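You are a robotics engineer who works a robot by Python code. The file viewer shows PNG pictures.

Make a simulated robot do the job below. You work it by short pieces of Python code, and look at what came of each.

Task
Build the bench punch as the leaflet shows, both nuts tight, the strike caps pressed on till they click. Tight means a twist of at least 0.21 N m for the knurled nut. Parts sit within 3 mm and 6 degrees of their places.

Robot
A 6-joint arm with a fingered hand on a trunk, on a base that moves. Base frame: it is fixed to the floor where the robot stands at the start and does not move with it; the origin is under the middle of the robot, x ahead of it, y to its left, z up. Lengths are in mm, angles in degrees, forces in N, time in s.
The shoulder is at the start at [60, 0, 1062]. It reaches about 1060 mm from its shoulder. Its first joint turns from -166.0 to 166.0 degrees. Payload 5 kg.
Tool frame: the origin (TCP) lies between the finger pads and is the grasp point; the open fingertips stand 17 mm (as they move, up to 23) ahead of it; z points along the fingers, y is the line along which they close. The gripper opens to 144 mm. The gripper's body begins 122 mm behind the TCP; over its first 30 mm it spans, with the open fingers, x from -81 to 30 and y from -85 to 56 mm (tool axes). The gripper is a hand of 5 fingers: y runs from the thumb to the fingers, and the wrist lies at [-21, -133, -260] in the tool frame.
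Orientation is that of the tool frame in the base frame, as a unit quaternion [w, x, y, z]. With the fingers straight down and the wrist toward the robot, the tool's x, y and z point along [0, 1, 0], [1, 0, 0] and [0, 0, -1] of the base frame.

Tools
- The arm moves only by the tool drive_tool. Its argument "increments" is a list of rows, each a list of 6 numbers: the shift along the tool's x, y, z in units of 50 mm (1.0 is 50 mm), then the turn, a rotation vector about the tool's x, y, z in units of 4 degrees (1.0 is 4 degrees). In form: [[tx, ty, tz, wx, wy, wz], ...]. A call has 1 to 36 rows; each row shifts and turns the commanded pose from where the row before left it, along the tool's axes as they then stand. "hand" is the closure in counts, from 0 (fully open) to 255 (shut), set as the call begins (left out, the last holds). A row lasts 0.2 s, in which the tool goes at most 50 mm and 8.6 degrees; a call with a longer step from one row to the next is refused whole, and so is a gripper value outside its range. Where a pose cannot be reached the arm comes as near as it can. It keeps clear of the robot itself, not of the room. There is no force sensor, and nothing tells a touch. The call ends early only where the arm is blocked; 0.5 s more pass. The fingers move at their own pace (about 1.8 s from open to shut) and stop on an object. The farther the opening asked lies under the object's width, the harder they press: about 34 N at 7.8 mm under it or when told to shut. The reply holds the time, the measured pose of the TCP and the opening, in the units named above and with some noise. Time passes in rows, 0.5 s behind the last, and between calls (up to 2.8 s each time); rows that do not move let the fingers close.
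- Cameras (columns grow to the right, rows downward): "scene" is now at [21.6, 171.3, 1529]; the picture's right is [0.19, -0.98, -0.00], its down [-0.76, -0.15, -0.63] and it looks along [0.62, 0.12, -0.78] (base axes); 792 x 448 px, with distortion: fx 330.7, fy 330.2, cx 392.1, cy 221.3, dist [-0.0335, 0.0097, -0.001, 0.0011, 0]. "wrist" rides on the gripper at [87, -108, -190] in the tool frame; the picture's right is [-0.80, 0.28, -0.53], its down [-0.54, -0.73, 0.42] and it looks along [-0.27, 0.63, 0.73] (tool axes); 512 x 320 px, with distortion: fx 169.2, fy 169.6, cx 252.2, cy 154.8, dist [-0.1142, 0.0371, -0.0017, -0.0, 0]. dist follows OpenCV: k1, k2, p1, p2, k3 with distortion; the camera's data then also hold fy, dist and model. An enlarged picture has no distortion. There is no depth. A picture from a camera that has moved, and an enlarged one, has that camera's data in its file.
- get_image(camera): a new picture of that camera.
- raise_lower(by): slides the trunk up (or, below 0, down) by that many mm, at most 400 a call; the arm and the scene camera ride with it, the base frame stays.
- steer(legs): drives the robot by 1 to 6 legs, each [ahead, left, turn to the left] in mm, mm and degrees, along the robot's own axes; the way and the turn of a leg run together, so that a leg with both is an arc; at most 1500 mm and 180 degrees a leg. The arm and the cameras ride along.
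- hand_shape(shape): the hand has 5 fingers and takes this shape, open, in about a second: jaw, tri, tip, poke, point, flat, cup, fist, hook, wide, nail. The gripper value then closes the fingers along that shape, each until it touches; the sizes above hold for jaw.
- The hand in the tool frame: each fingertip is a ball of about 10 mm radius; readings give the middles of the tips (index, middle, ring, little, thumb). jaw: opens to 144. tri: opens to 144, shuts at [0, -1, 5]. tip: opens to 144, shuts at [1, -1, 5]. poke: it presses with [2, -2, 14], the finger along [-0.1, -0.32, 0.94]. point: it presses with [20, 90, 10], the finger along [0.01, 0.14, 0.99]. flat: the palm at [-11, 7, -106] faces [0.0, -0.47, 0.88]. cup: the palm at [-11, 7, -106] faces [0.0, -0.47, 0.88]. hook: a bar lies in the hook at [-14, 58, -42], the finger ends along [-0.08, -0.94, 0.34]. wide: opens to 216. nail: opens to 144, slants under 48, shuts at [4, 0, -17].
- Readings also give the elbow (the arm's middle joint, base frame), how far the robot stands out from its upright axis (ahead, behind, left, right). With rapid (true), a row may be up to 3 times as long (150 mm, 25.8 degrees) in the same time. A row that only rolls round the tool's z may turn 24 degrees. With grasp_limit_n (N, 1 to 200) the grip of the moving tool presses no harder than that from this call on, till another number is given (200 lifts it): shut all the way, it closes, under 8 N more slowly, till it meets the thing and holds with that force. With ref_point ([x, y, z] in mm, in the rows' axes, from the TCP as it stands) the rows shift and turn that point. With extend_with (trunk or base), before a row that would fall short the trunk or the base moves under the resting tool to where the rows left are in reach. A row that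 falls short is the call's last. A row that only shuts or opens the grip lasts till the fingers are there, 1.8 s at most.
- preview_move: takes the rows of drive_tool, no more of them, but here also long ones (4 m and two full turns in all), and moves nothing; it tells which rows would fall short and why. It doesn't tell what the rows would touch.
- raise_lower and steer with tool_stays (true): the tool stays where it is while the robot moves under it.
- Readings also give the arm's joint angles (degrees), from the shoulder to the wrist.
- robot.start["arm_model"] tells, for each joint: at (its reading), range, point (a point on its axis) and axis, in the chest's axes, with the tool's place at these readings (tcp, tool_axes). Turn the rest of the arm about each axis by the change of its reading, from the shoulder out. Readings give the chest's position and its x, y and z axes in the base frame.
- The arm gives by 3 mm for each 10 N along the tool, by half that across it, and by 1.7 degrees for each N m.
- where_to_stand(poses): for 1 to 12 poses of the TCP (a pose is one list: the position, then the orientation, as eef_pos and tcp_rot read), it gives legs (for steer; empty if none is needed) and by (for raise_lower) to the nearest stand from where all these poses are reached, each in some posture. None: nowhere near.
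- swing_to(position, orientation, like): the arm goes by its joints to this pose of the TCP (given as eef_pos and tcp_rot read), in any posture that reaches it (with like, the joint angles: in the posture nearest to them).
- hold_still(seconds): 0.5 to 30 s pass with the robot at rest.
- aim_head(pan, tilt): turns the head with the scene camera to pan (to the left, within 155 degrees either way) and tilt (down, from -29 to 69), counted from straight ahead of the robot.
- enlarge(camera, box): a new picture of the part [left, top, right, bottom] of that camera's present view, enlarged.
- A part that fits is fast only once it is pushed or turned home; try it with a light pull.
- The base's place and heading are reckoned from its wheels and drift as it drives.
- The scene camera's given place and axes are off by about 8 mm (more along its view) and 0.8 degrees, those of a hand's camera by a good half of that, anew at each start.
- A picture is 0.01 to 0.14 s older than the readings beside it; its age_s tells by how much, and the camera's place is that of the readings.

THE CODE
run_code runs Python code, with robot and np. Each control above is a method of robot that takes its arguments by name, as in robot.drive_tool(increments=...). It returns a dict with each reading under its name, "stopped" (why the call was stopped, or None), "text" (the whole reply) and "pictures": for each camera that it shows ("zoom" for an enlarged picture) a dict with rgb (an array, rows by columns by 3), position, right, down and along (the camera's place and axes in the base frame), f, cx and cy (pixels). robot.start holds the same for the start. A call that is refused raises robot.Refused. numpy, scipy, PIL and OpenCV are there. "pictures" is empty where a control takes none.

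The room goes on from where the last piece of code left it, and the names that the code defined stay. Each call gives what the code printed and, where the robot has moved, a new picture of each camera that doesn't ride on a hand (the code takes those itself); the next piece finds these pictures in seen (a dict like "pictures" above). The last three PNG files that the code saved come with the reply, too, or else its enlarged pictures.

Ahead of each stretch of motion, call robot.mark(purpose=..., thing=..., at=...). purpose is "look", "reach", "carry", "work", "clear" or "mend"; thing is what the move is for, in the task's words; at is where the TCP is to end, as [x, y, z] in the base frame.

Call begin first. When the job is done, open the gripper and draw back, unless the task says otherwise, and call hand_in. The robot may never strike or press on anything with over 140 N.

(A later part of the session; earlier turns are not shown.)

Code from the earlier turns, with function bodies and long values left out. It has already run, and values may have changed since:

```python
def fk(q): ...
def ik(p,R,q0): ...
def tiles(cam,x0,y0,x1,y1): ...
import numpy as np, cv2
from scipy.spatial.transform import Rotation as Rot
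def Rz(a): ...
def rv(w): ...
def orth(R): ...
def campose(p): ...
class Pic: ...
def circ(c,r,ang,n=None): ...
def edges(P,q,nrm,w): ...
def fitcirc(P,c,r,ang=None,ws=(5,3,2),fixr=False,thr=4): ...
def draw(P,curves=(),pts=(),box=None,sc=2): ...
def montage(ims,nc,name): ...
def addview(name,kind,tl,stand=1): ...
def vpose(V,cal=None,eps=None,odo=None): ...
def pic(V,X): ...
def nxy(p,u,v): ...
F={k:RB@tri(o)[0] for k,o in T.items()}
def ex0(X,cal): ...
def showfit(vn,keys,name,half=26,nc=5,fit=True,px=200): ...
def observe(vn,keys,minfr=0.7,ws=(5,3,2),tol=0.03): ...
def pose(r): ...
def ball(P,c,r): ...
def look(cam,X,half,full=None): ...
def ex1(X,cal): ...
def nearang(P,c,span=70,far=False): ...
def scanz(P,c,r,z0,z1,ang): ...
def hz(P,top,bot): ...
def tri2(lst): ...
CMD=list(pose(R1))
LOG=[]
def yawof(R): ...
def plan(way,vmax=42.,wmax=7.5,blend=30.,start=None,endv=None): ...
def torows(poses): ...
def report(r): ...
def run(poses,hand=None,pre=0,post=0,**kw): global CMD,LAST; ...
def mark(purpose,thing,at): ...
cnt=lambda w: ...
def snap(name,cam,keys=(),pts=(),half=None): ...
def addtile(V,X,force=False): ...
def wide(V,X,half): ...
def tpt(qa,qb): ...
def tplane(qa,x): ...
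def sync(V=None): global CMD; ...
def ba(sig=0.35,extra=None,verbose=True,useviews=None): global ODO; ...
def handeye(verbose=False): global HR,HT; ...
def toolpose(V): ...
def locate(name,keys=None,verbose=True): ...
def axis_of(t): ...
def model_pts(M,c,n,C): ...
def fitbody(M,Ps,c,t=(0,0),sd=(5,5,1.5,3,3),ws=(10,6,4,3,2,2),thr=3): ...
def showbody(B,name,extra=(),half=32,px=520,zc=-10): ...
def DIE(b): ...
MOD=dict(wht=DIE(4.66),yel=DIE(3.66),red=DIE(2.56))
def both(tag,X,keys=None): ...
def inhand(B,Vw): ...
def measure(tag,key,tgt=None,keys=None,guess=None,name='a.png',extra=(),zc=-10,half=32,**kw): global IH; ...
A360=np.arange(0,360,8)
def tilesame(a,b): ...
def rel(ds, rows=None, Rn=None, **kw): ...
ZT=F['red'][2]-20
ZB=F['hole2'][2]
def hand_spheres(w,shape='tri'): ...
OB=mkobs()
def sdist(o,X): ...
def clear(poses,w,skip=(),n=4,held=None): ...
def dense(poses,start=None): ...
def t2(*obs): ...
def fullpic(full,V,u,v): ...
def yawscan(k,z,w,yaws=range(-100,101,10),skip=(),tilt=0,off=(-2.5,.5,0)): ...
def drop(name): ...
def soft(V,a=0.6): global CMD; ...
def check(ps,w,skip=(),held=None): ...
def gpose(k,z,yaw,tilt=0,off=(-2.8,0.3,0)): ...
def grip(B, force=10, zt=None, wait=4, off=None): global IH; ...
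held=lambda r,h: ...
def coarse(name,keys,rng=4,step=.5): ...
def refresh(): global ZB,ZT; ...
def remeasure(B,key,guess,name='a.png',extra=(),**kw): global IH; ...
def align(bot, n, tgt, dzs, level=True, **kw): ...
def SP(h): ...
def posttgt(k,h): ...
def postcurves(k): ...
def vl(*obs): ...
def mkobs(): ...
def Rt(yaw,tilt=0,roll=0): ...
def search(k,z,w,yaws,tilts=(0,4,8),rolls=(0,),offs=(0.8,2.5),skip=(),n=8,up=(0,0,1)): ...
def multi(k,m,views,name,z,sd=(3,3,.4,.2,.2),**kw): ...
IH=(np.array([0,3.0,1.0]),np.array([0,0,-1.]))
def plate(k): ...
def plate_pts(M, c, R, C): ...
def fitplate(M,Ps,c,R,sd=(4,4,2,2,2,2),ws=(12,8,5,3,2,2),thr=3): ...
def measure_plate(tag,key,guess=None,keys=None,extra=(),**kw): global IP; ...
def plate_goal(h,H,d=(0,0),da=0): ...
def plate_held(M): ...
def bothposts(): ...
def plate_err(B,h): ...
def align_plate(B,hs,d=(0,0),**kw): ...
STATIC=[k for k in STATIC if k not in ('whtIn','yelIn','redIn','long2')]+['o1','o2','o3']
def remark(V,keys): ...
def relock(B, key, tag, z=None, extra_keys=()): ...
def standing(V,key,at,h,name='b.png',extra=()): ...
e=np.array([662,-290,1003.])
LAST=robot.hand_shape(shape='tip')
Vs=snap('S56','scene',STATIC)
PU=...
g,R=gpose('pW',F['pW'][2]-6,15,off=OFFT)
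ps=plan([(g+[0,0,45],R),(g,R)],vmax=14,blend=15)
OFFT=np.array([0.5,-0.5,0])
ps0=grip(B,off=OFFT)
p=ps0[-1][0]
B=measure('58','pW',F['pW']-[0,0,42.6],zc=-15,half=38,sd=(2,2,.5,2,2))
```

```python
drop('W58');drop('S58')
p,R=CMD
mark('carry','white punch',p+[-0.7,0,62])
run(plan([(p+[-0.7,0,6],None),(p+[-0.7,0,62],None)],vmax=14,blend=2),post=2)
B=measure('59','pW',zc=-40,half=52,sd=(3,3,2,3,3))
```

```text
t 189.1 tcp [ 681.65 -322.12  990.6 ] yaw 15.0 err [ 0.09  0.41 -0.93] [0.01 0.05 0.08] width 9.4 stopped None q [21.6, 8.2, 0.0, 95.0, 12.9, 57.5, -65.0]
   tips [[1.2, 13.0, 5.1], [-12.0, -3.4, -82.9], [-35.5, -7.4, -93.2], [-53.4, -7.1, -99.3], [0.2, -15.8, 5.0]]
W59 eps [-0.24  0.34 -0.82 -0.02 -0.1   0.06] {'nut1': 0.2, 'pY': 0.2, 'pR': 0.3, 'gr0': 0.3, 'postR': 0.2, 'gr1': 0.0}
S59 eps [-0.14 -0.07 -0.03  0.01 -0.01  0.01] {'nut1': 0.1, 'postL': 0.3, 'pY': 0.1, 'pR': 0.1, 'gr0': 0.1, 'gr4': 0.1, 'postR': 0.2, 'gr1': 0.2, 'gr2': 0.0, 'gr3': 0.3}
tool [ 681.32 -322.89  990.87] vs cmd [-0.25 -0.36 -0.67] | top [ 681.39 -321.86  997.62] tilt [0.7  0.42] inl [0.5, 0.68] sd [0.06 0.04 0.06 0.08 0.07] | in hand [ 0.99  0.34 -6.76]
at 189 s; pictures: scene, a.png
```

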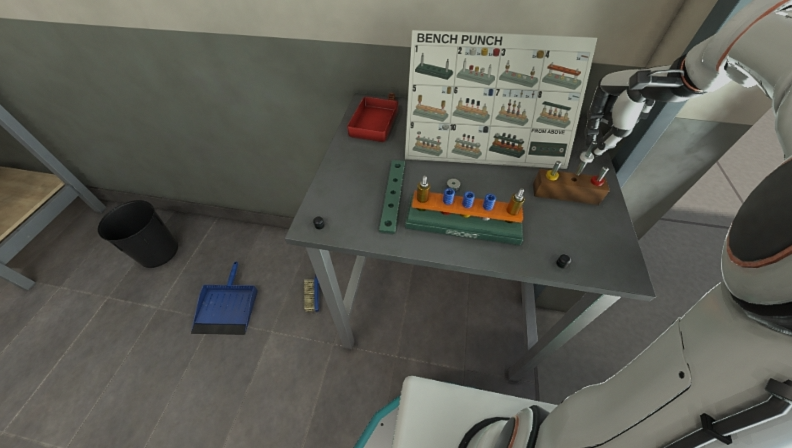

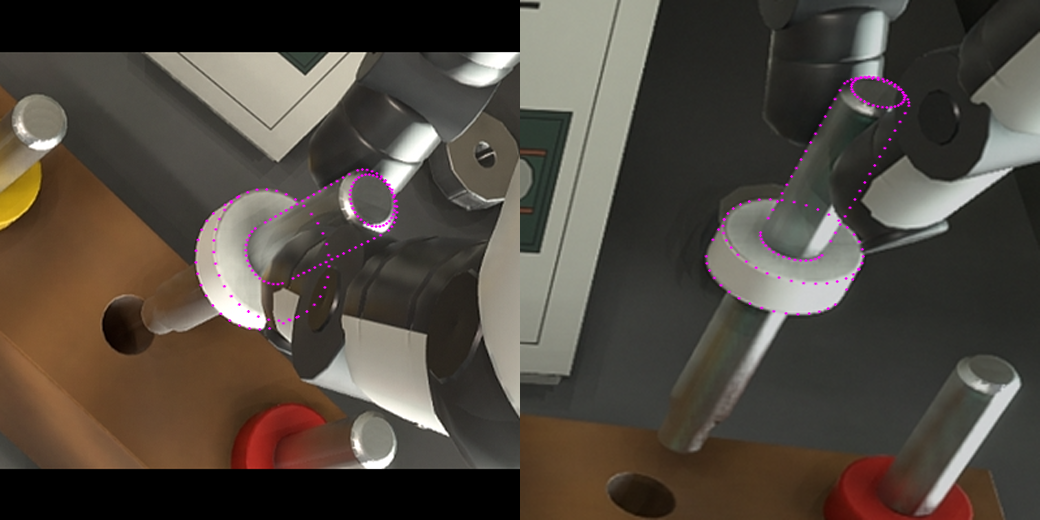

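```python
P=B['Ps'][1];c,n=B['c'],B['n']
def profile(P,c,n,z0,z1):
    d=P.C-c;d-=n*(d@n);e2=np.cross(n,d/np.linalg.norm(d));zs=np.arange(z0,z1,-.25);rs=np.arange(-16,16,.1)
    X=c+zs[:,None,None]*n+rs[None,:,None]*e2;q=P.proj(X.reshape(-1,3)).reshape(len(zs),len(rs),2).astype(np.float32)
    im=cv2.remap(P.rgb,q[...,0],q[...,1],cv2.INTER_CUBIC);im=cv2.resize(im,(len(rs),int(len(zs)*2.5)));im=np.clip(im*1.6,0,255).astype(np.uint8)
    for z in range(int(z0),int(z1),-5): y=int((z0-z)*10);cv2.line(im,(0,y),(25,y),(255,255,0));cv2.putText(im,str(z),(27,y+4),0,.4,(255,255,0))
    for r in (-6,-4,4,6):
        for y in range(0,im.shape[0],12): im[y,int((r+16)*10)]=(255,0,255)
    return im
montage([profile(P,c,n,-40,-100) for P in B['Ps']],2,'a.png')
print([np.degrees(np.arcsin((P.C-c)[2]/np.linalg.norm(P.C-c))) for P in B['Ps']])
```

```text
[np.float64(52.6275676532776), np.float64(31.956424345575222)]
at 189 s; pictures: a.png
```

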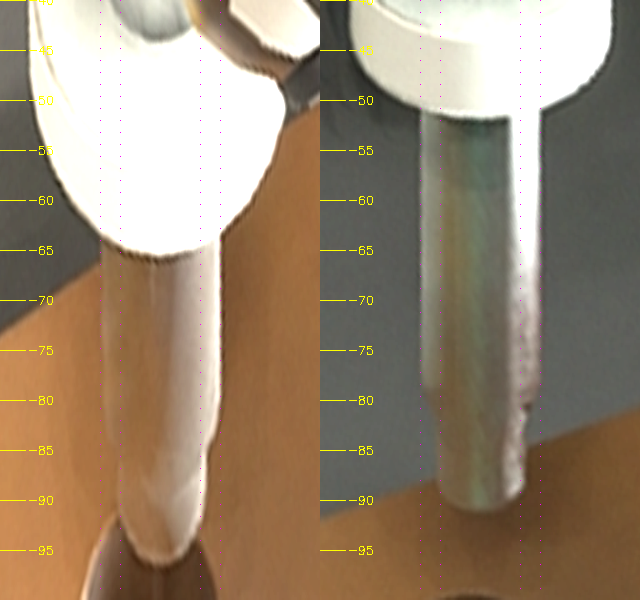

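```python
drop('W59');drop('S59');soft(B['Vw'],0.5)
def PUN(rt): return dict(c=[(0,6.0,'far'),(1.2,4.7,'all'),(-34.9,13,'all'),(-42.8,13,'near'),(-34.9,6,'near'),(-88,rt,'near')],l=[(-33,-1,6.0),(-42,-35.5,13),(-77,-53,6),(-87,-82,rt)],h=88)
MOD.update(pW=PUN(4.2),pY=PUN(3.2),pR=PUN(2.1))
def hold_goal(bot,h,yaw):
    # tool pose that holds the part upright with its lower end at bot
    R0=Rt(yaw);R=Rot.from_rotvec(np.cross(R0@IH[1],[0,0,1.])).as_matrix()@R0
    return np.array(bot)+[0,0,h]-R@IH[0],R
pheld=lambda: np.array([np.r_[IH[0]+[0,0,z],6] for z in (5,20,50,65,75,82)]+[np.r_[IH[0]+[0,0,39],13]])
g,R=hold_goal(F['s3']+[0,0,5],88,22);p=CMD[0]
ps=plan([(p+[-5,5,55],None),(np.r_[g[:2],1056],R),(g,R)],blend=20,vmax=36)
for k in ('pW','pWc'): del OB[k]
check(ps,10,skip=[],held=pheld())
mark('carry','white punch',g);run(ps,post=2)
STATIC=['nut1','postR','postL','pY','pR','gr0','gr4','gr1','gr2','gr3']
def sprcurves(k): return [circ(F['s'+k],6.6,A360),circ(F['o'+k],6.5,A360)]
B=measure('60','pW',F['s3'],zc=-45,half=52,sd=(3,3,1,3,3),extra=sprcurves('3'))
```

```text
10 rows; clearance [('s3', 5.0), ('block', 20.9), ('postRs', 24.5), ('s2', 26.7)] | every row is in reach
t 192.6 tcp [ 548.14 -126.81 1014.6 ] yaw 22.1 err [-0.61  0.58 -1.9 ] [-0.05 -0.25  0.15] width 9.4 stopped None q [0.8, -18.6, 0.0, 119.2, 5.9, 52.8, -46.4]
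   tips [[1.2, 13.0, 5.1], [-12.0, -3.4, -82.9], [-35.5, -7.4, -93.2], [-53.4, -7.1, -99.3], [0.2, -15.8, 5.0]]
W60 eps [ 0.24  0.14 -0.04  0.03 -0.04 -0.06] {'nut1': 0.1, 'postR': 0.2, 'postL': 0.2, 'pR': 0.1, 'gr0': 0.2, 'gr4': 0.0, 'gr1': 0.1, 'gr2': 0.2, 'gr3': 0.2}
S60 eps [ 0.17 -0.04 -0.16  0.    0.    0.01] {'nut1': 0.1, 'postL': 0.2, 'pY': 0.1, 'pR': 0.0, 'gr0': 0.0, 'gr4': 0.1, 'gr1': 0.1, 'gr2': 0.1, 'gr3': 0.2}
tool [ 548.8  -127.34 1014.85] vs cmd [ 0.05  0.05 -1.65] | top [ 548.91 -126.26 1021.7 ] tilt [0.13 0.12] inl [0.54, 0.59] sd [0.08 0.03 0.09 0.04 0.03] | in hand [ 0.97  0.64 -6.83]
bottom - target [ 0.09 -0.03  3.43]  top - target [ 0.29  0.15 91.43]
at 193 s; pictures: scene, a.png
```

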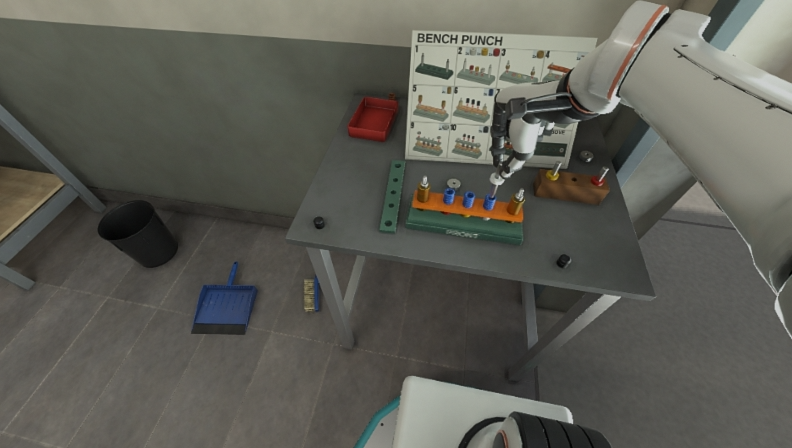

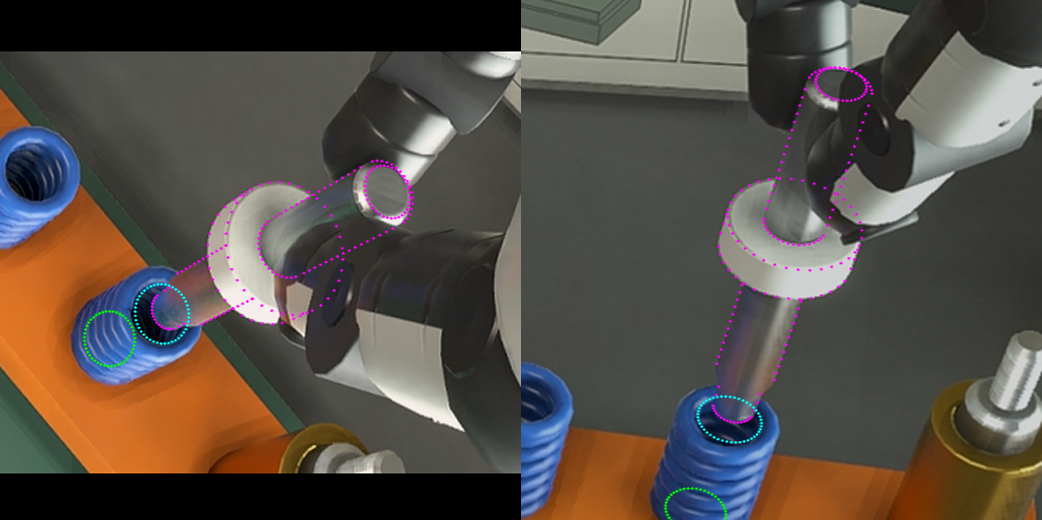

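```python
drop('W60');drop('S60')
def through(B,k,depths,bias=(-0.2,0),**kw):
    p,R=CMD;Q=Rot.from_rotvec(np.cross(B['n'],[0,0,1.])).as_matrix();ps=[]
    for d in depths:
        a=np.clip((d-16)/12,0,1);xy=(1-a)*F['s'+k][:2]+a*F['o'+k][:2]+bias
        ps.append((np.r_[xy,F['s'+k][2]-d]+Q@(p-B['bot']),Q@R))
    return run(ps,**kw)
mark('carry','white punch',CMD[0]+[0,0,-48.5])
through(B,'3',[0,6,11,16,23,30,36],post=1)
B=measure('61','pW',F['o3']+[0,0,30],zc=-30,half=45,sd=(3,3,1,3,3),extra=sprcurves('3'))
```

```text
t 194.5 tcp [ 549.22 -127.97  975.9 ] yaw 22.1 err [ 0.5  -0.99 -1.17] [-0.17 -0.12  0.14] width 9.5 stopped None q [1.0, -17.6, 0.0, 123.9, 10.0, 46.6, -47.9]
   tips [[1.2, 13.0, 5.1], [-12.0, -3.4, -82.9], [-36.7, -5.2, -93.5], [-53.4, -7.1, -99.3], [0.2, -15.8, 5.0]]
W61 eps [ 0.2   0.78 -0.27 -0.03  0.04 -0.  ] {'nut1': 0.2, 'postL': 0.3, 'pR': 0.1, 'gr0': 0.2, 'gr4': 0.2, 'gr1': 0.2, 'gr2': 0.2, 'gr3': 0.4}
S61 eps [ 0.29 -0.12 -0.08 -0.    0.02  0.02] {'nut1': 0.2, 'postL': 0.1, 'pY': 0.1, 'pR': 0.0, 'gr0': 0.1, 'gr4': 0.1, 'gr1': 0.1, 'gr2': 0.1, 'gr3': 0.0}
tool [ 549.41 -128.04  976.32] vs cmd [ 0.69 -1.07 -0.75] | top [ 550.6  -127.02  981.86] tilt [0.87 0.17] inl [0.47, 0.45] sd [0.11 0.03 0.12 0.05 0.04] | in hand [ 0.51  1.6  -5.51]
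bottom - target [  0.2   -1.43 -36.4 ]  top - target [ 1.54 -1.16 51.59]
at 195 s; pictures: scene, a.png
```

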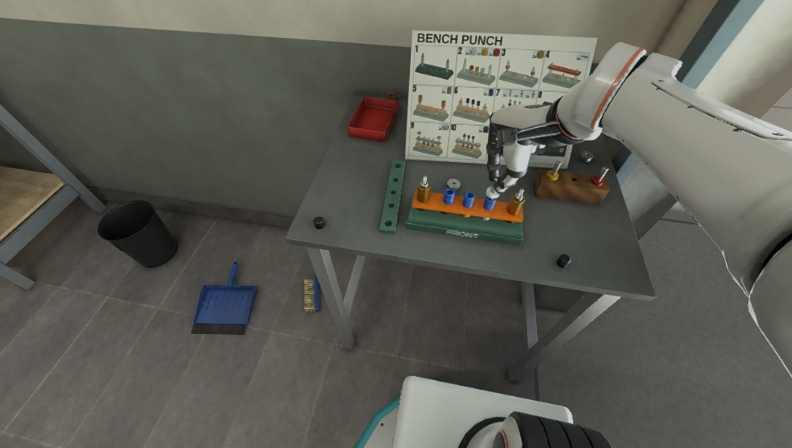

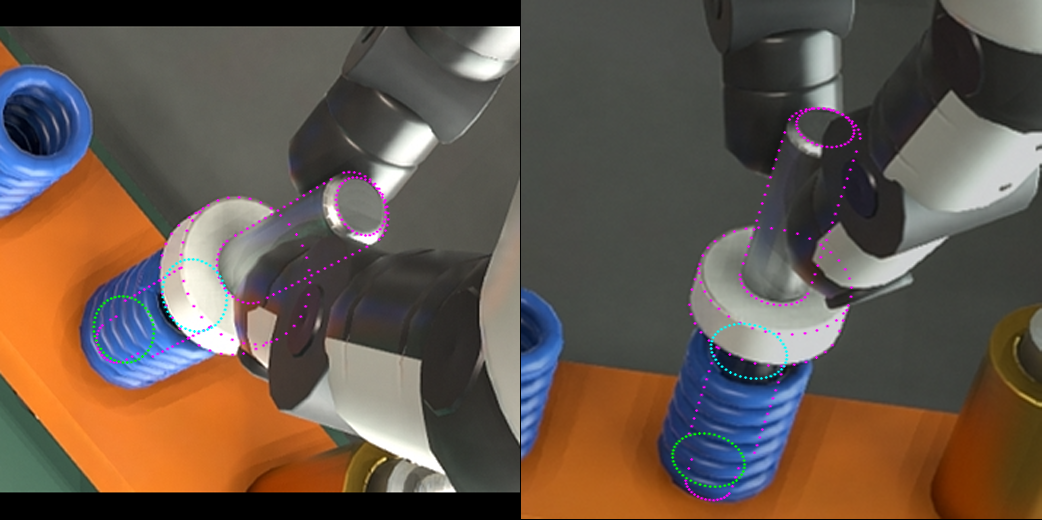

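```python
PUP=dict(c=[(0,6.0,'far'),(1.2,4.7,'all'),(-34.9,13,'all'),(-42.8,13,'near'),(-34.9,6,'near')],l=[(-33,-1,6.0),(-42,-35.5,13)],h=88);MOD['pup']=PUP
IH0=(np.array([0.97,0.64,-6.83]),IH[1]);p,R=toolpose(B['Vw'])
B=remeasure(B,'pup',p+R@IH0[0],sd=(2,2,.7,1,1))
def shaft(B,k):
    q=B['c']-B['n']*78.5;print('shaft end - hole',q-F['o'+k],'collar bottom - spring top %.1f'%(B['c'][2]-42.8-F['o'+k][2]-30),'top - hole',(B['c']-F['o'+k])[:2]);return q
q=shaft(B,'3')
```

```text
top [ 549.61 -126.81  982.76] tilt [0.01 0.36] [0.47, 0.54] in hand [ 1.08  0.77 -6.42]
shaft end - hole [ 0.53 -1.45  3.99] collar bottom - spring top 9.7 top - hole [ 0.54 -0.95]
at 195 s; pictures: a.png
```

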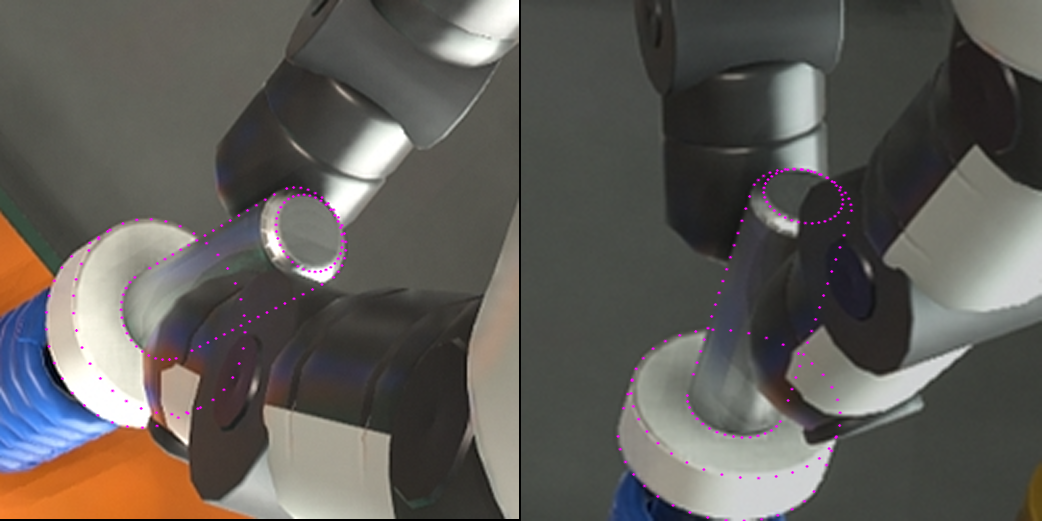

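```python
drop('W61');drop('S61')
d=np.array([-0.55,1.25,0])
rel([d+[0,0,-1.5],d+[0,0,-4],d+[0,0,-7],d+[0,0,-9.4]],post=1)
B=measure('62','pup',zc=-25,half=40,sd=(2,2,2,1.5,1.5));q=shaft(B,'3')
```

```text
t 195.6 tcp [ 549.43 -127.17  966.2 ] yaw 22.1 err [ 1.26 -1.44 -1.47] [-0.17 -0.12  0.14] width 9.5 stopped None q [0.6, -17.4, 0.0, 125.1, 10.8, 44.9, -47.7]
   tips [[1.2, 13.0, 5.1], [-12.0, -3.4, -82.9], [-36.7, -5.2, -93.5], [-53.4, -7.1, -99.3], [0.2, -15.8, 5.0]]
W62 eps [-0.4   0.31  1.28  0.02 -0.05  0.02] {'nut1': 0.4, 'postL': 0.0, 'pR': 0.1, 'gr0': 0.4, 'gr4': 0.3, 'gr1': 0.2, 'gr2': 0.3, 'gr3': 0.4}
S62 eps [-0.03 -0.03 -0.21 -0.01 -0.    0.01] {'nut1': 0.2, 'postR': 0.1, 'pY': 0.1, 'pR': 0.1, 'gr0': 0.1, 'gr4': 0.1, 'gr1': 0.1, 'gr2': 0.1, 'gr3': 0.0}
tool [ 548.14 -126.94  967.68] vs cmd [-0.02 -1.21  0.01] | top [ 548.73 -125.62  973.57] tilt [-0.35  0.79] inl [0.49, 0.56] sd [0.12 0.04 0.13 0.08 0.06] | in hand [ 1.    1.15 -5.87]
shaft end - hole [ 0.14 -0.84 -5.2 ] collar bottom - spring top 0.5 top - hole [-0.34  0.24]
at 196 s; pictures: scene, a.png
```

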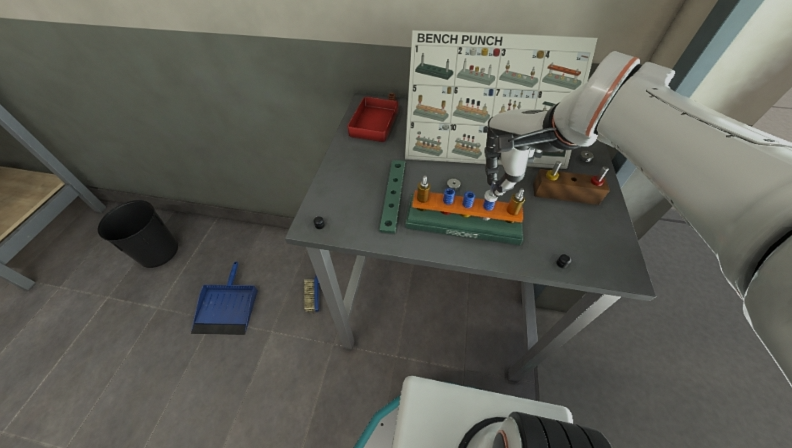

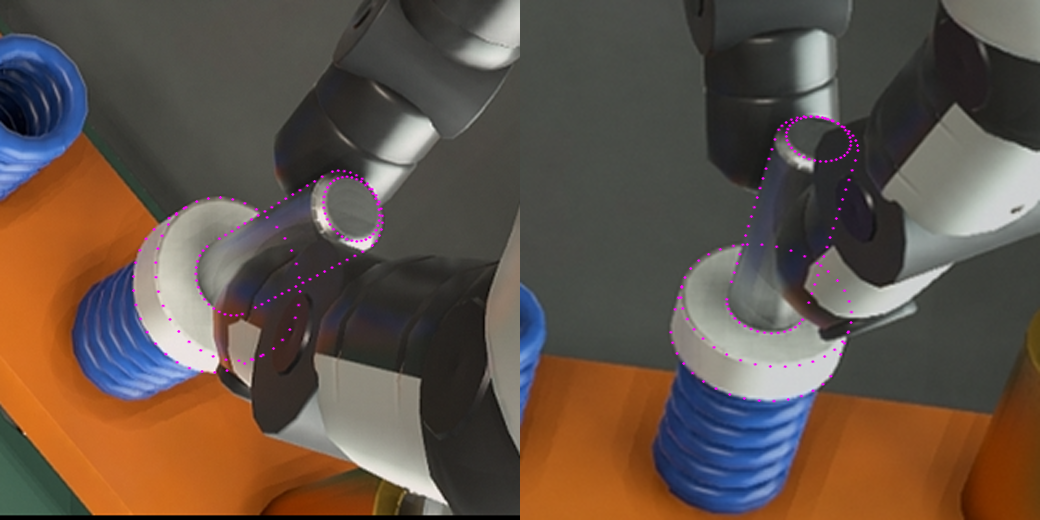

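```python
drop('W62');drop('S62');soft(B['Vw'],0.5)
OB['P3']=('cyl',F['o3'][:2].copy(),6,ZT,ZB+102);OB['P3c']=('cyl',F['o3'][:2].copy(),13,ZT,ZB+66)
def punch_fetch(k,thing,prev,tag,skip):
    global B
    STATIC.remove(k)
    g,R=gpose(k,F[k][2]-6,18,off=OFFT);p=CMD[0]
    ps=plan([(np.r_[p[:2],1008],None),(np.r_[g[:2]+[-15,15],1000],R),(g+[0,0,35],R),(g,R)],blend=18,vmax=38)
    check(ps,24,skip=[k,k+'c']+skip)
    mark('clear',prev,CMD[0]);rel([[0,0,0]]*2,hand=cnt(26))
    mark('reach',thing,g);run(ps,post=2)
    MOD['pup']=PUP;Mk=MOD[k];MOD[k]=PU
    B=measure(tag,k,guess=F[k],zc=-15,half=38,sd=(2,2,.3,.5,.5));B=relock(B,k,tag);MOD[k]=Mk
    drop('W'+tag);drop('S'+tag)
punch_fetch('pY','yellow punch','white punch','63',['P3'])
def seated(V,k,name='b.png'):
    at=F['o'+k]+[0,0,72.8];addtile(V,at-[0,0,25],True);P=Pic(V['tiles'][-1],*vpose(V));b=fitbody(PUP,[P],at,sd=(3,3,.2,1.5,1.5),ws=(8,5,3,2,2));print('punch',k,'top - hole',b['c']-F['o'+k],'tilt',b['t'],b['inl']);showbody(b,name,zc=-30,half=45);return b
b=seated(B['Vs'],'3')
```

```text
9 rows; clearance [('P3c', 18.5), ('block', 20.7), ('s3', 26.7), ('postRs', 28.2)] | every row is in reach
t 197.5 tcp [ 547.77 -127.29  966.1 ] yaw 22.1 err [-0.39 -0.96 -1.57] [-0.06 -0.03  0.02] width 25.7 stopped None q [0.7, -17.5, 0.0, 125.1, 10.9, 45.0, -47.9]
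   tips [[1.4, 23.0, 6.4], [-13.0, -6.4, -67.9], [-36.9, -10.1, -79.6], [-50.3, -10.6, -89.3], [-0.7, -24.5, 4.1]]
t 200.3 tcp [ 681.89 -272.54  929.4 ] yaw 17.9 err [ 0.54 -0.12  0.35] [ 0.    0.   -0.13] width 25.7 stopped None q [16.6, 8.5, 0.0, 103.5, 19.2, 47.2, -65.9]
   tips [[1.4, 23.0, 6.4], [-13.2, -6.2, -66.9], [-36.9, -10.1, -79.6], [-51.8, -11.6, -88.1], [-0.7, -24.5, 4.1]]
W63 eps [-0.9   0.21 -0.69 -0.1  -0.13 -0.  ] {'nut1': 0.1, 'postR': 0.2, 'pR': 0.3, 'gr0': 0.1, 'gr1': 0.1}
S63 eps [-0.11 -0.15 -0.11  0.01 -0.01  0.01] {'nut1': 0.2, 'postR': 0.3, 'postL': 0.4, 'pR': 0.1, 'gr0': 0.0, 'gr4': 0.1, 'gr1': 0.1, 'gr2': 0.1, 'gr3': 0.2}
tool [ 681.41 -273.03  928.94] vs cmd [ 0.06 -0.61 -0.1 ] | top [ 680.71 -272.04  935.18] tilt [-0.2   0.26] inl [0.59, 0.65] sd [0.08 0.04 0.08 0.08 0.06] | in hand [ 1.15 -0.36 -6.24]
W63 eps [-0.91  0.23 -0.7  -0.11 -0.14  0.  ] {'nut1': 0.1, 'postR': 0.3, 'pR': 0.2, 'gr0': 0.1, 'gr1': 0.1, 'pY': 0.1}
top [ 680.79 -272.05  935.12] tilt [-0.16  0.25] [0.6, 0.66] in hand [ 1.11 -0.3  -6.16]
punch 3 top - hole [-0.73  0.18 72.71] tilt [-0.32  0.28] [0.75]
at 200 s; pictures: scene, a.png, b.png
```

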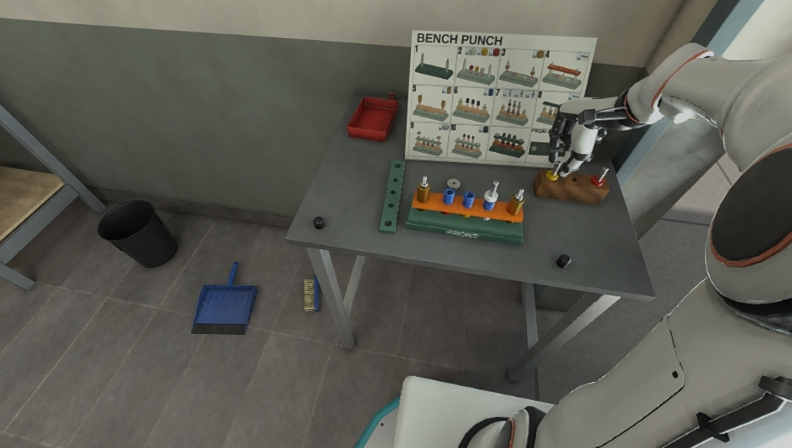

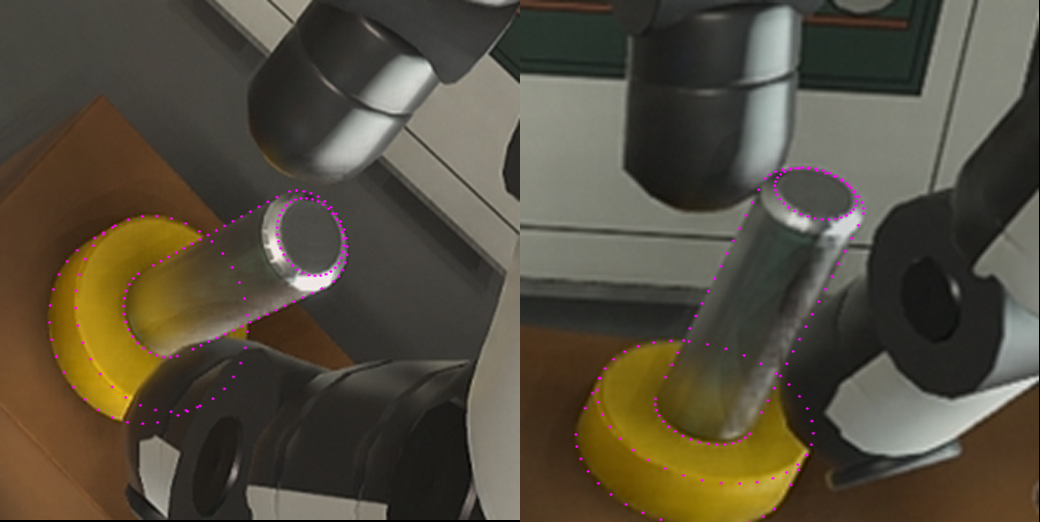

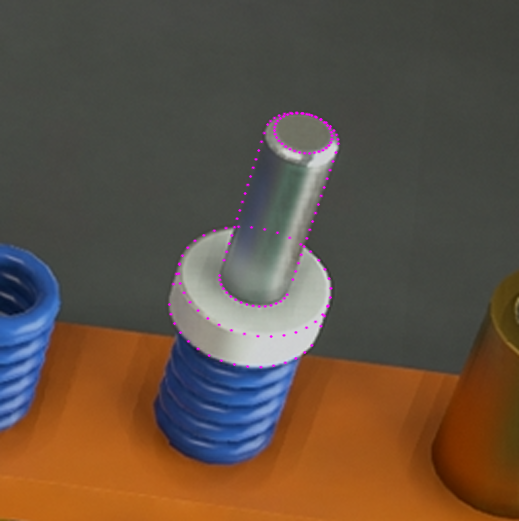

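```python
OFFT=np.array([0.7,0.3,0])
def punch_carry(k,thing,j,tag,yaw=24):
    global B
    ps0=grip(B,off=OFFT,wait=6);p=ps0[-1][0]
    for kk in (k,k+'c'): del OB[kk]
    g,R=hold_goal(F['s'+j]+[0,0,5],88,yaw)
    ps=plan([(p+[0,0,55],None)],vmax=14,start=ps0[-1])[:-1]
    ps+=plan([(p+[0,0,85],None),(np.r_[g[:2]+[55,-22],1036],R),(np.r_[g[:2],1032],R),(g,R)],blend=18,vmax=36,start=ps[-1])
    print(len(ps),clear(dense(ps[5:],start=ps[4]),10,skip=['s'+j],held=pheld()))
    assert clear(dense(ps[5:],start=ps[4]),10,skip=['s'+j],held=pheld())[0][1]>5
    mark('reach',thing,p);run(ps0,hand=255,grasp_limit_n=9)
    assert 6<LAST['width']<13
    mark('carry',thing,g);run(ps,post=2)
    B=measure(tag,k,F['s'+j],zc=-45,half=52,sd=(3,3,1,3,3),extra=sprcurves(j),ws=(14,10,6,4,3,2,2));drop('W'+tag);drop('S'+tag)
punch_carry('pY','yellow punch','2','64')
```

```text
14 [('block', 10.1), ('P3c', 24.0), ('P3', 25.0), ('s1', 26.3)]
t 202.8 tcp [ 680.32 -271.46  929.9 ] yaw 17.9 err [-0.41  1.36  0.95] [ 0.12 -0.01 -0.08] width 5.9 stopped None q [16.6, 8.2, 0.0, 103.7, 19.3, 47.1, -65.9]
   tips [[1.6, 10.7, 6.2], [-11.9, -3.6, -83.0], [-34.8, -6.7, -93.2], [-52.4, -8.5, -100.8], [0.5, -16.5, 4.4]]
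Traceback (most recent call last):
  File "code117", line 16, in <module>
    punch_carry('pY','yellow punch','2','64')
    ~~~~~~~~~~~^^^^^^^^^^^^^^^^^^^^^^^^^^^^^^
  File "code117", line 13, in punch_carry
    assert 6<LAST['width']<13
           ^^^^^^^^^^^^^^^^^^
AssertionError
at 203 s; pictures: scene
```

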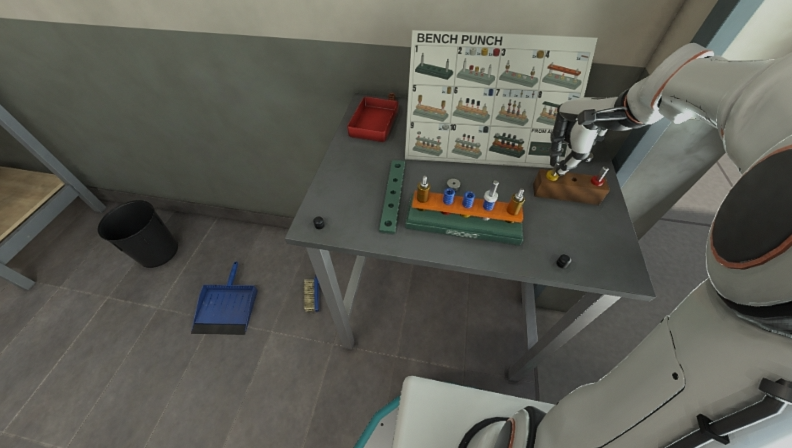

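```python
B=measure('64','pup',F['pY']-[0,0,88],zc=-15,half=38,sd=(3,3,.5,2,2));drop('W64');drop('S64')
```

```text
W64 eps [-0.12  1.54 -0.09  0.06 -0.03 -0.09] {'nut1': 0.1, 'pR': 0.0, 'gr0': 0.1, 'gr1': 0.2}
S64 eps [-0.13 -0.12 -0.12  0.01 -0.01  0.01] {'nut1': 0.2, 'postR': 0.3, 'postL': 0.4, 'pR': 0.1, 'gr0': 0.0, 'gr4': 0.1, 'gr1': 0.1, 'gr2': 0.1, 'gr3': 0.2}
tool [ 680.63 -272.22  929.21] vs cmd [-0.1   0.6   0.26] | top [ 678.4  -272.34  935.66] tilt [-2.33 -0.14] inl [0.51, 0.58] sd [0.08 0.04 0.08 0.08 0.07] | in hand [ 0.57 -2.15 -6.46]
bottom - target [ 1.26 -0.03  0.69]  top - target [-2.32 -0.24 88.62]
at 203 s; pictures: a.png
```

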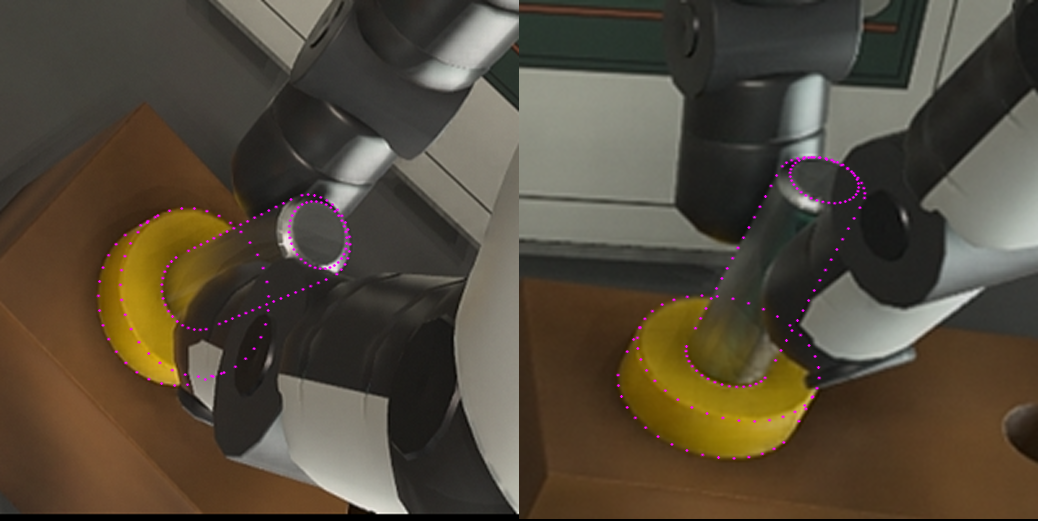

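View /tmp/a.png

```text
The path /tmp/a.png does not exist. Please provide a valid path.
```

```python
import inspect
print(LAST['text'])
B=measure('65','pup',None,zc=-15,half=38,sd=(2,2,.3,3,3))
drop('W65');drop('S65')
print([(l[3]['width'],l[2]) for l in LOG[-14:]])
```

```text
time_s: 202.8
eef_pos: [727.1, 88.6, 929.9]
tcp_rot: [0.0, 0.37, 0.929, 0.001]
width: 5.9
shape: tip
fingertips: [[1.6, 10.7, 6.2], [-11.9, -3.6, -83.0], [-34.8, -6.7, -93.2], [-52.4, -8.5, -100.8], [0.5, -16.5, 4.4]]
joint angles: [16.6, 8.2, 0.0, 103.7, 19.3, 47.1, -65.9]
elbow: [264.2, -108.9, 1308.1]
joints allow a turn about the tool's z of: [20.0, -90.0]
trunk travel left (down, up): [-371.0, 219.0]
robot x, y, heading: [125.3, -158.3, 28.8]
stands out: [713.0, 319.0, 319.0, 319.0]
chest position: [124.9, -155.1, 962.3]
chest axes: [[0.8755, 0.4832, -0.001], [-0.4832, 0.8755, -0.0001], [0.0008, 0.0006, 1.0]]
head pan, tilt: [11.0, 51.0]
W65 eps [-0.12  1.55 -0.1   0.06 -0.03 -0.09] {'nut1': 0.1, 'pR': 0.0, 'gr0': 0.1, 'gr1': 0.2}
S65 eps [-0.01  0.15 -0.09 -0.01 -0.    0.01] {'nut1': 0.1, 'postL': 0.2, 'pR': 0.1, 'gr0': 0.1, 'gr4': 0.1, 'gr1': 0.1, 'gr2': 0.1, 'gr3': 0.2}
tool [ 680.63 -272.21  929.21] vs cmd [-0.1   0.6   0.26] | top [ 678.39 -272.34  935.62] tilt [-2.32 -0.11] inl [0.52, 0.6] sd [0.08 0.04 0.08 0.08 0.06] | in hand [ 0.56 -2.17 -6.42]
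[(11.2, 255), (11.3, None), (11.3, None), (28.2, 202), (28.2, None), (25.2, 212), (9.4, 255), (9.4, None), (9.4, None), (9.5, None), (9.5, None), (25.7, 209), (25.7, None), (5.9, 255)]
at 203 s; pictures: a.png
```

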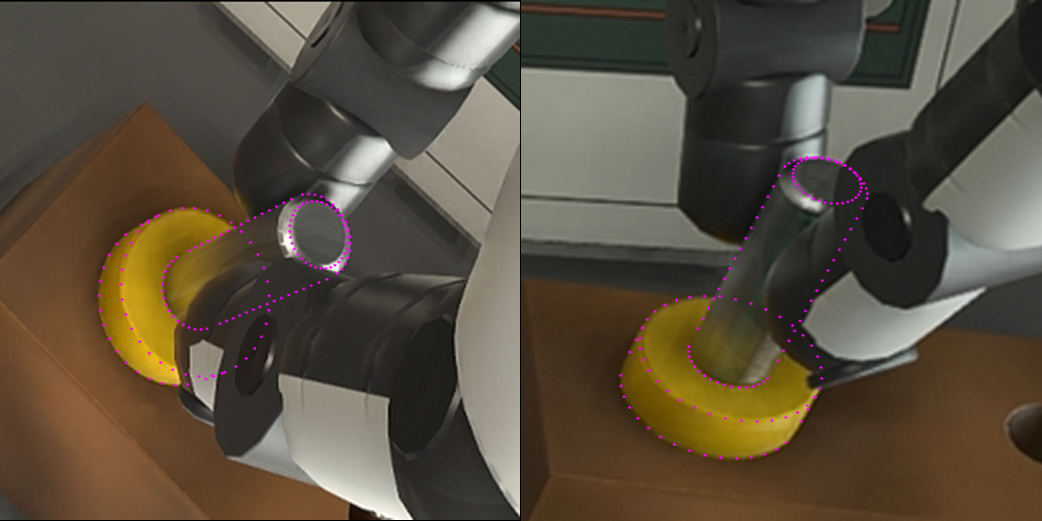

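```python
r=robot.get_image(camera='wrist');print(r['text'])
for l in LOG[-9:]: print(l[3]['width'],l[3]['fingertips'][0],l[3]['fingertips'][4])
for i,P in enumerate(B['Ps']):
    pass
from PIL import Image
ims=[]
for P in B['Ps']:
    c=B['c']+B['n']*-10;q=P.proj(c)[0];h=30*P.f/((c-P.C)@P.R[:,2])
    ims.append(draw(P,[],box=(q[0]-h,q[1]-h,q[0]+h,q[1]+h),sc=600/(2*h)))
montage(ims,2,'a.png')
```

```text
taken
25.2 [0.9, 19.0, 5.0] [0.2, -21.8, 3.5]
9.4 [1.2, 13.0, 5.1] [0.2, -15.8, 5.0]
9.4 [1.2, 13.0, 5.1] [0.2, -15.8, 5.0]
9.4 [1.2, 13.0, 5.1] [0.2, -15.8, 5.0]
9.5 [1.2, 13.0, 5.1] [0.2, -15.8, 5.0]
9.5 [1.2, 13.0, 5.1] [0.2, -15.8, 5.0]
25.7 [1.4, 23.0, 6.4] [-0.7, -24.5, 4.1]
25.7 [1.4, 23.0, 6.4] [-0.7, -24.5, 4.1]
5.9 [1.6, 10.7, 6.2] [0.5, -16.5, 4.4]
at 203 s; pictures: a.png
```

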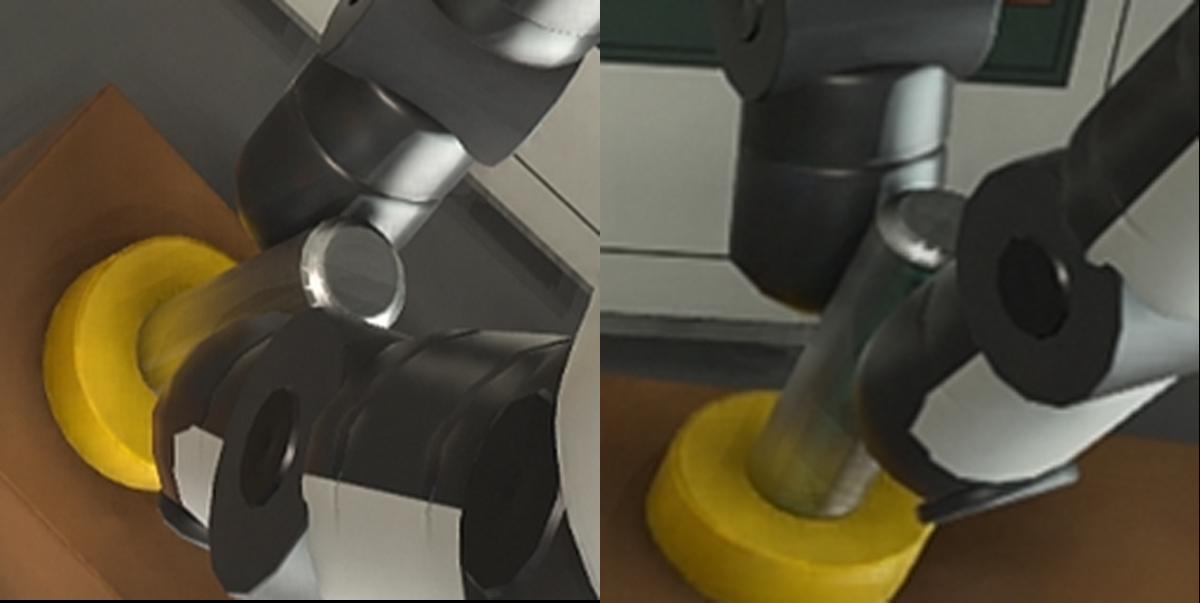

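```python
p,R0=CMD
q=p+[2.0,0.3,3]
g,R=hold_goal(F['s2']+[0,0,5],88,24)
ps=[(q,R0)]+plan([(q+[0,0,52],None)],vmax=14,start=(q,R0))[:-1]
ps+=plan([(q+[0,0,82],None),(np.r_[g[:2]+[55,-22],1036],R),(np.r_[g[:2],1032],R),(g,R)],blend=18,vmax=36,start=ps[-1])
print(len(ps),clear(dense(ps[6:],start=ps[5]),10,skip=['s2'],held=pheld()),g)
print(robot.preview_move(increments=torows(ps))['text'].split('\n')[0])
assert clear(dense(ps[6:],start=ps[5]),10,skip=['s2'],held=pheld())[0][1]>5
mark('carry','yellow punch',g);run(ps,post=2)
B=measure('66','pY',F['s2'],zc=-45,half=52,sd=(3,3,1,3,3),extra=sprcurves('2'),ws=(14,10,6,4,3,2,2));drop('W66');drop('S66')
```

```text
14 [('P3c', 23.5), ('P3', 24.8), ('s1', 27.2), ('s3', 27.2)] [ 549.02  -83.03 1016.82]
every row is in reach
t 207.1 tcp [ 549.65  -81.58 1016.2 ] yaw 24.0 err [ 0.63  1.46 -0.62] [ 0.12  0.1  -0.04] width 5.6 stopped None q [-6.6, -15.3, 0.0, 115.2, -0.6, 55.3, -38.1]
   tips [[1.6, 10.7, 6.2], [-11.8, -3.1, -83.1], [-35.2, -6.3, -92.9], [-52.4, -8.5, -100.8], [0.5, -16.5, 4.4]]
W66 eps [-1.2   0.05 -0.93  0.01 -0.04 -0.04] {'nut1': 0.2, 'postR': 0.4, 'postL': 0.6, 'pR': 0.1, 'gr0': 0.1, 'gr4': 0.3, 'gr1': 0.1, 'gr2': 0.1, 'gr3': 0.4}
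S66 eps [ 0.06 -0.05 -0.12 -0.    0.    0.01] {'nut1': 0.2, 'postL': 0.0, 'pR': 0.1, 'gr0': 0.1, 'gr4': 0.1, 'gr1': 0.1, 'gr2': 0.2, 'gr3': 0.1}
tool [ 550.16  -81.93 1017.26] vs cmd [1.14 1.1  0.44] | top [ 549.02  -82.22 1023.24] tilt [3.78 0.96] inl [0.57, 0.6] sd [0.06 0.03 0.07 0.04 0.03] | in hand [ 0.27 -1.38 -5.93]
bottom - target [-3.84 -0.33  5.13]  top - target [ 1.96  1.14 92.92]
at 207 s; pictures: scene, a.png
```

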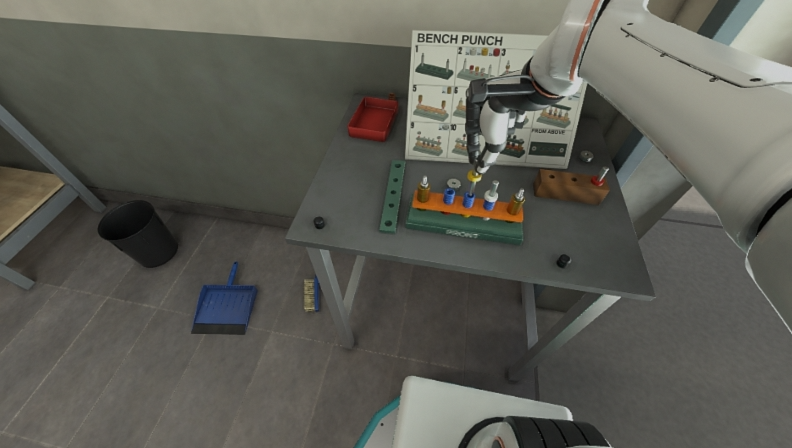

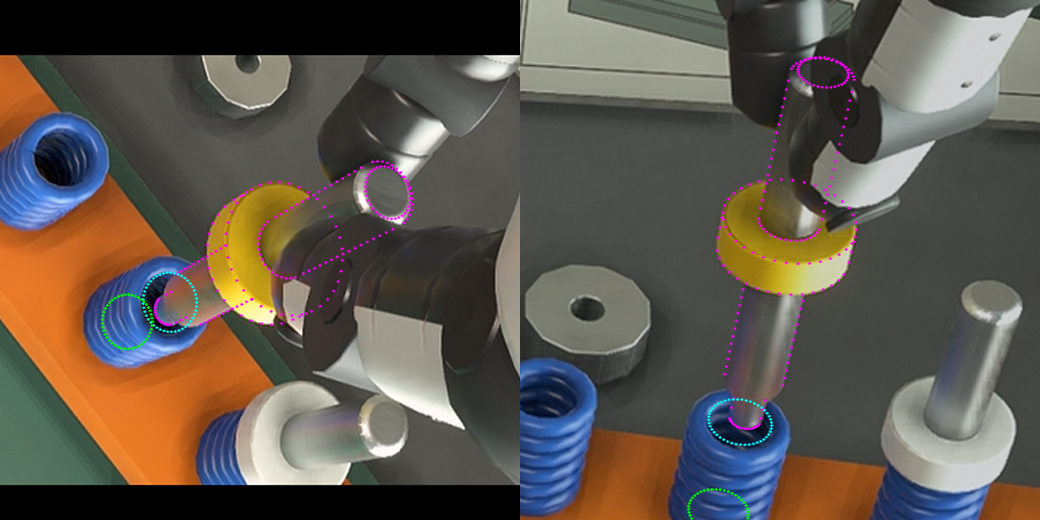

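```python
soft(B['Vw'],0.6)
mark('carry','yellow punch',F['o2']+[0,0,67])
through(B,'2',[-3,1,6,11,16,23,30,36],post=1)
B=measure('67','pup',None,zc=-30,half=45,sd=(3,3,1,3,3),extra=sprcurves('2'));shaft(B,'2');drop('W67');drop('S67')
```

```text
t 209.1 tcp [547.98 -84.42 979.8 ] yaw 23.9 err [-1.43 -0.51  3.58] [-0.1  -0.23 -0.11] width 5.4 stopped None q [-6.0, -17.6, 0.0, 123.6, 6.5, 43.9, -39.8]
   tips [[1.6, 10.7, 6.2], [-11.8, -3.1, -83.1], [-35.2, -6.3, -92.9], [-52.4, -8.5, -100.8], [1.1, -17.0, 4.1]]
W67 eps [ 0.99 -1.22  0.87  0.02 -0.02 -0.08] {'nut1': 0.3, 'postR': 0.1, 'postL': 0.3, 'pR': 0.1, 'gr0': 0.2, 'gr4': 0.1, 'gr1': 0.1, 'gr2': 0.1, 'gr3': 0.2}
S67 eps [-0.04 -0.12 -0.    0.    0.    0.01] {'nut1': 0.2, 'postL': 0.1, 'pR': 0.0, 'gr0': 0.0, 'gr4': 0.1, 'gr1': 0.1, 'gr2': 0.1, 'gr3': 0.1}
tool [549.22 -84.69 980.6 ] vs cmd [-0.19 -0.78  4.38] | top [548.25 -84.49 987.55] tilt [1.8  1.09] inl [0.56, 0.54] sd [0.12 0.04 0.12 0.09 0.06] | in hand [ 0.54 -0.56 -6.98]
shaft end - hole [-2.72 -2.12  8.79] collar bottom - spring top 14.4 top - hole [-0.26 -0.62]
at 209 s; pictures: scene, a.png
```

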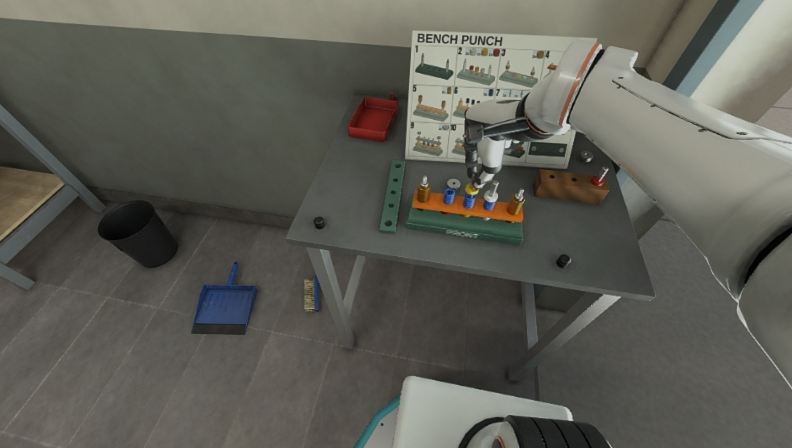

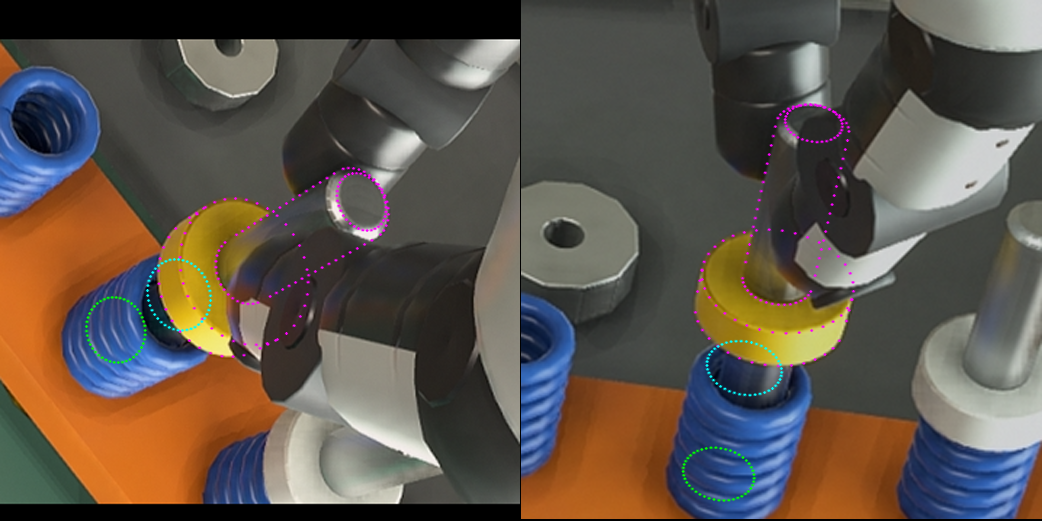

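```python
print(list(MOD.keys()));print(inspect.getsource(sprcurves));print(MOD['spr1'])
b=fitbody(MOD['spr1'],B['Ps'],F['s2']+[-2,-2,0],sd=(3,3,1,2,2),ws=(8,6,4,3,2,2));print(b['c']-F['o2'],b['t'],b['inl'])
showbody(b,'a.png',extra=[circ(F['o2'],7)] if 'circ' in globals() else [],half=30,zc=-12,px=600)
```

```text
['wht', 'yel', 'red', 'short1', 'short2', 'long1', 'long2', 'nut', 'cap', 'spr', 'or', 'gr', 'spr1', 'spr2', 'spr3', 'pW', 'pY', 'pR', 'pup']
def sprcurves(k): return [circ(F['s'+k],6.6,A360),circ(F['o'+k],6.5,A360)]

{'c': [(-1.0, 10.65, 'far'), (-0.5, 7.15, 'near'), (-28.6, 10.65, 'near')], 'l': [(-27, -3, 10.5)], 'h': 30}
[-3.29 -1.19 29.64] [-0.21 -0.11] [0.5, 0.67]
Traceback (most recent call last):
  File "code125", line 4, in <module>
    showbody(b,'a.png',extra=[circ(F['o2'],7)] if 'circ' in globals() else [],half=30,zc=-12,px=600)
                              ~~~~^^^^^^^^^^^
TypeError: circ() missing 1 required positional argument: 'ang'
at 209 s; pictures: none, as the robot has not moved
```

```python
showbody(b,'a.png',extra=[circ(F['o2'],6.5,A360),circ(F['s2'],10.65,A360)],half=30,zc=-12,px=600)
print(B['c'],B['n'],B['c']-88*B['n']-F['o2'])
```

```text
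[548.25 -84.49 987.55] [0.03 0.02 1.  ] [-3.02 -2.3  -0.71]
at 209 s; pictures: a.png
```

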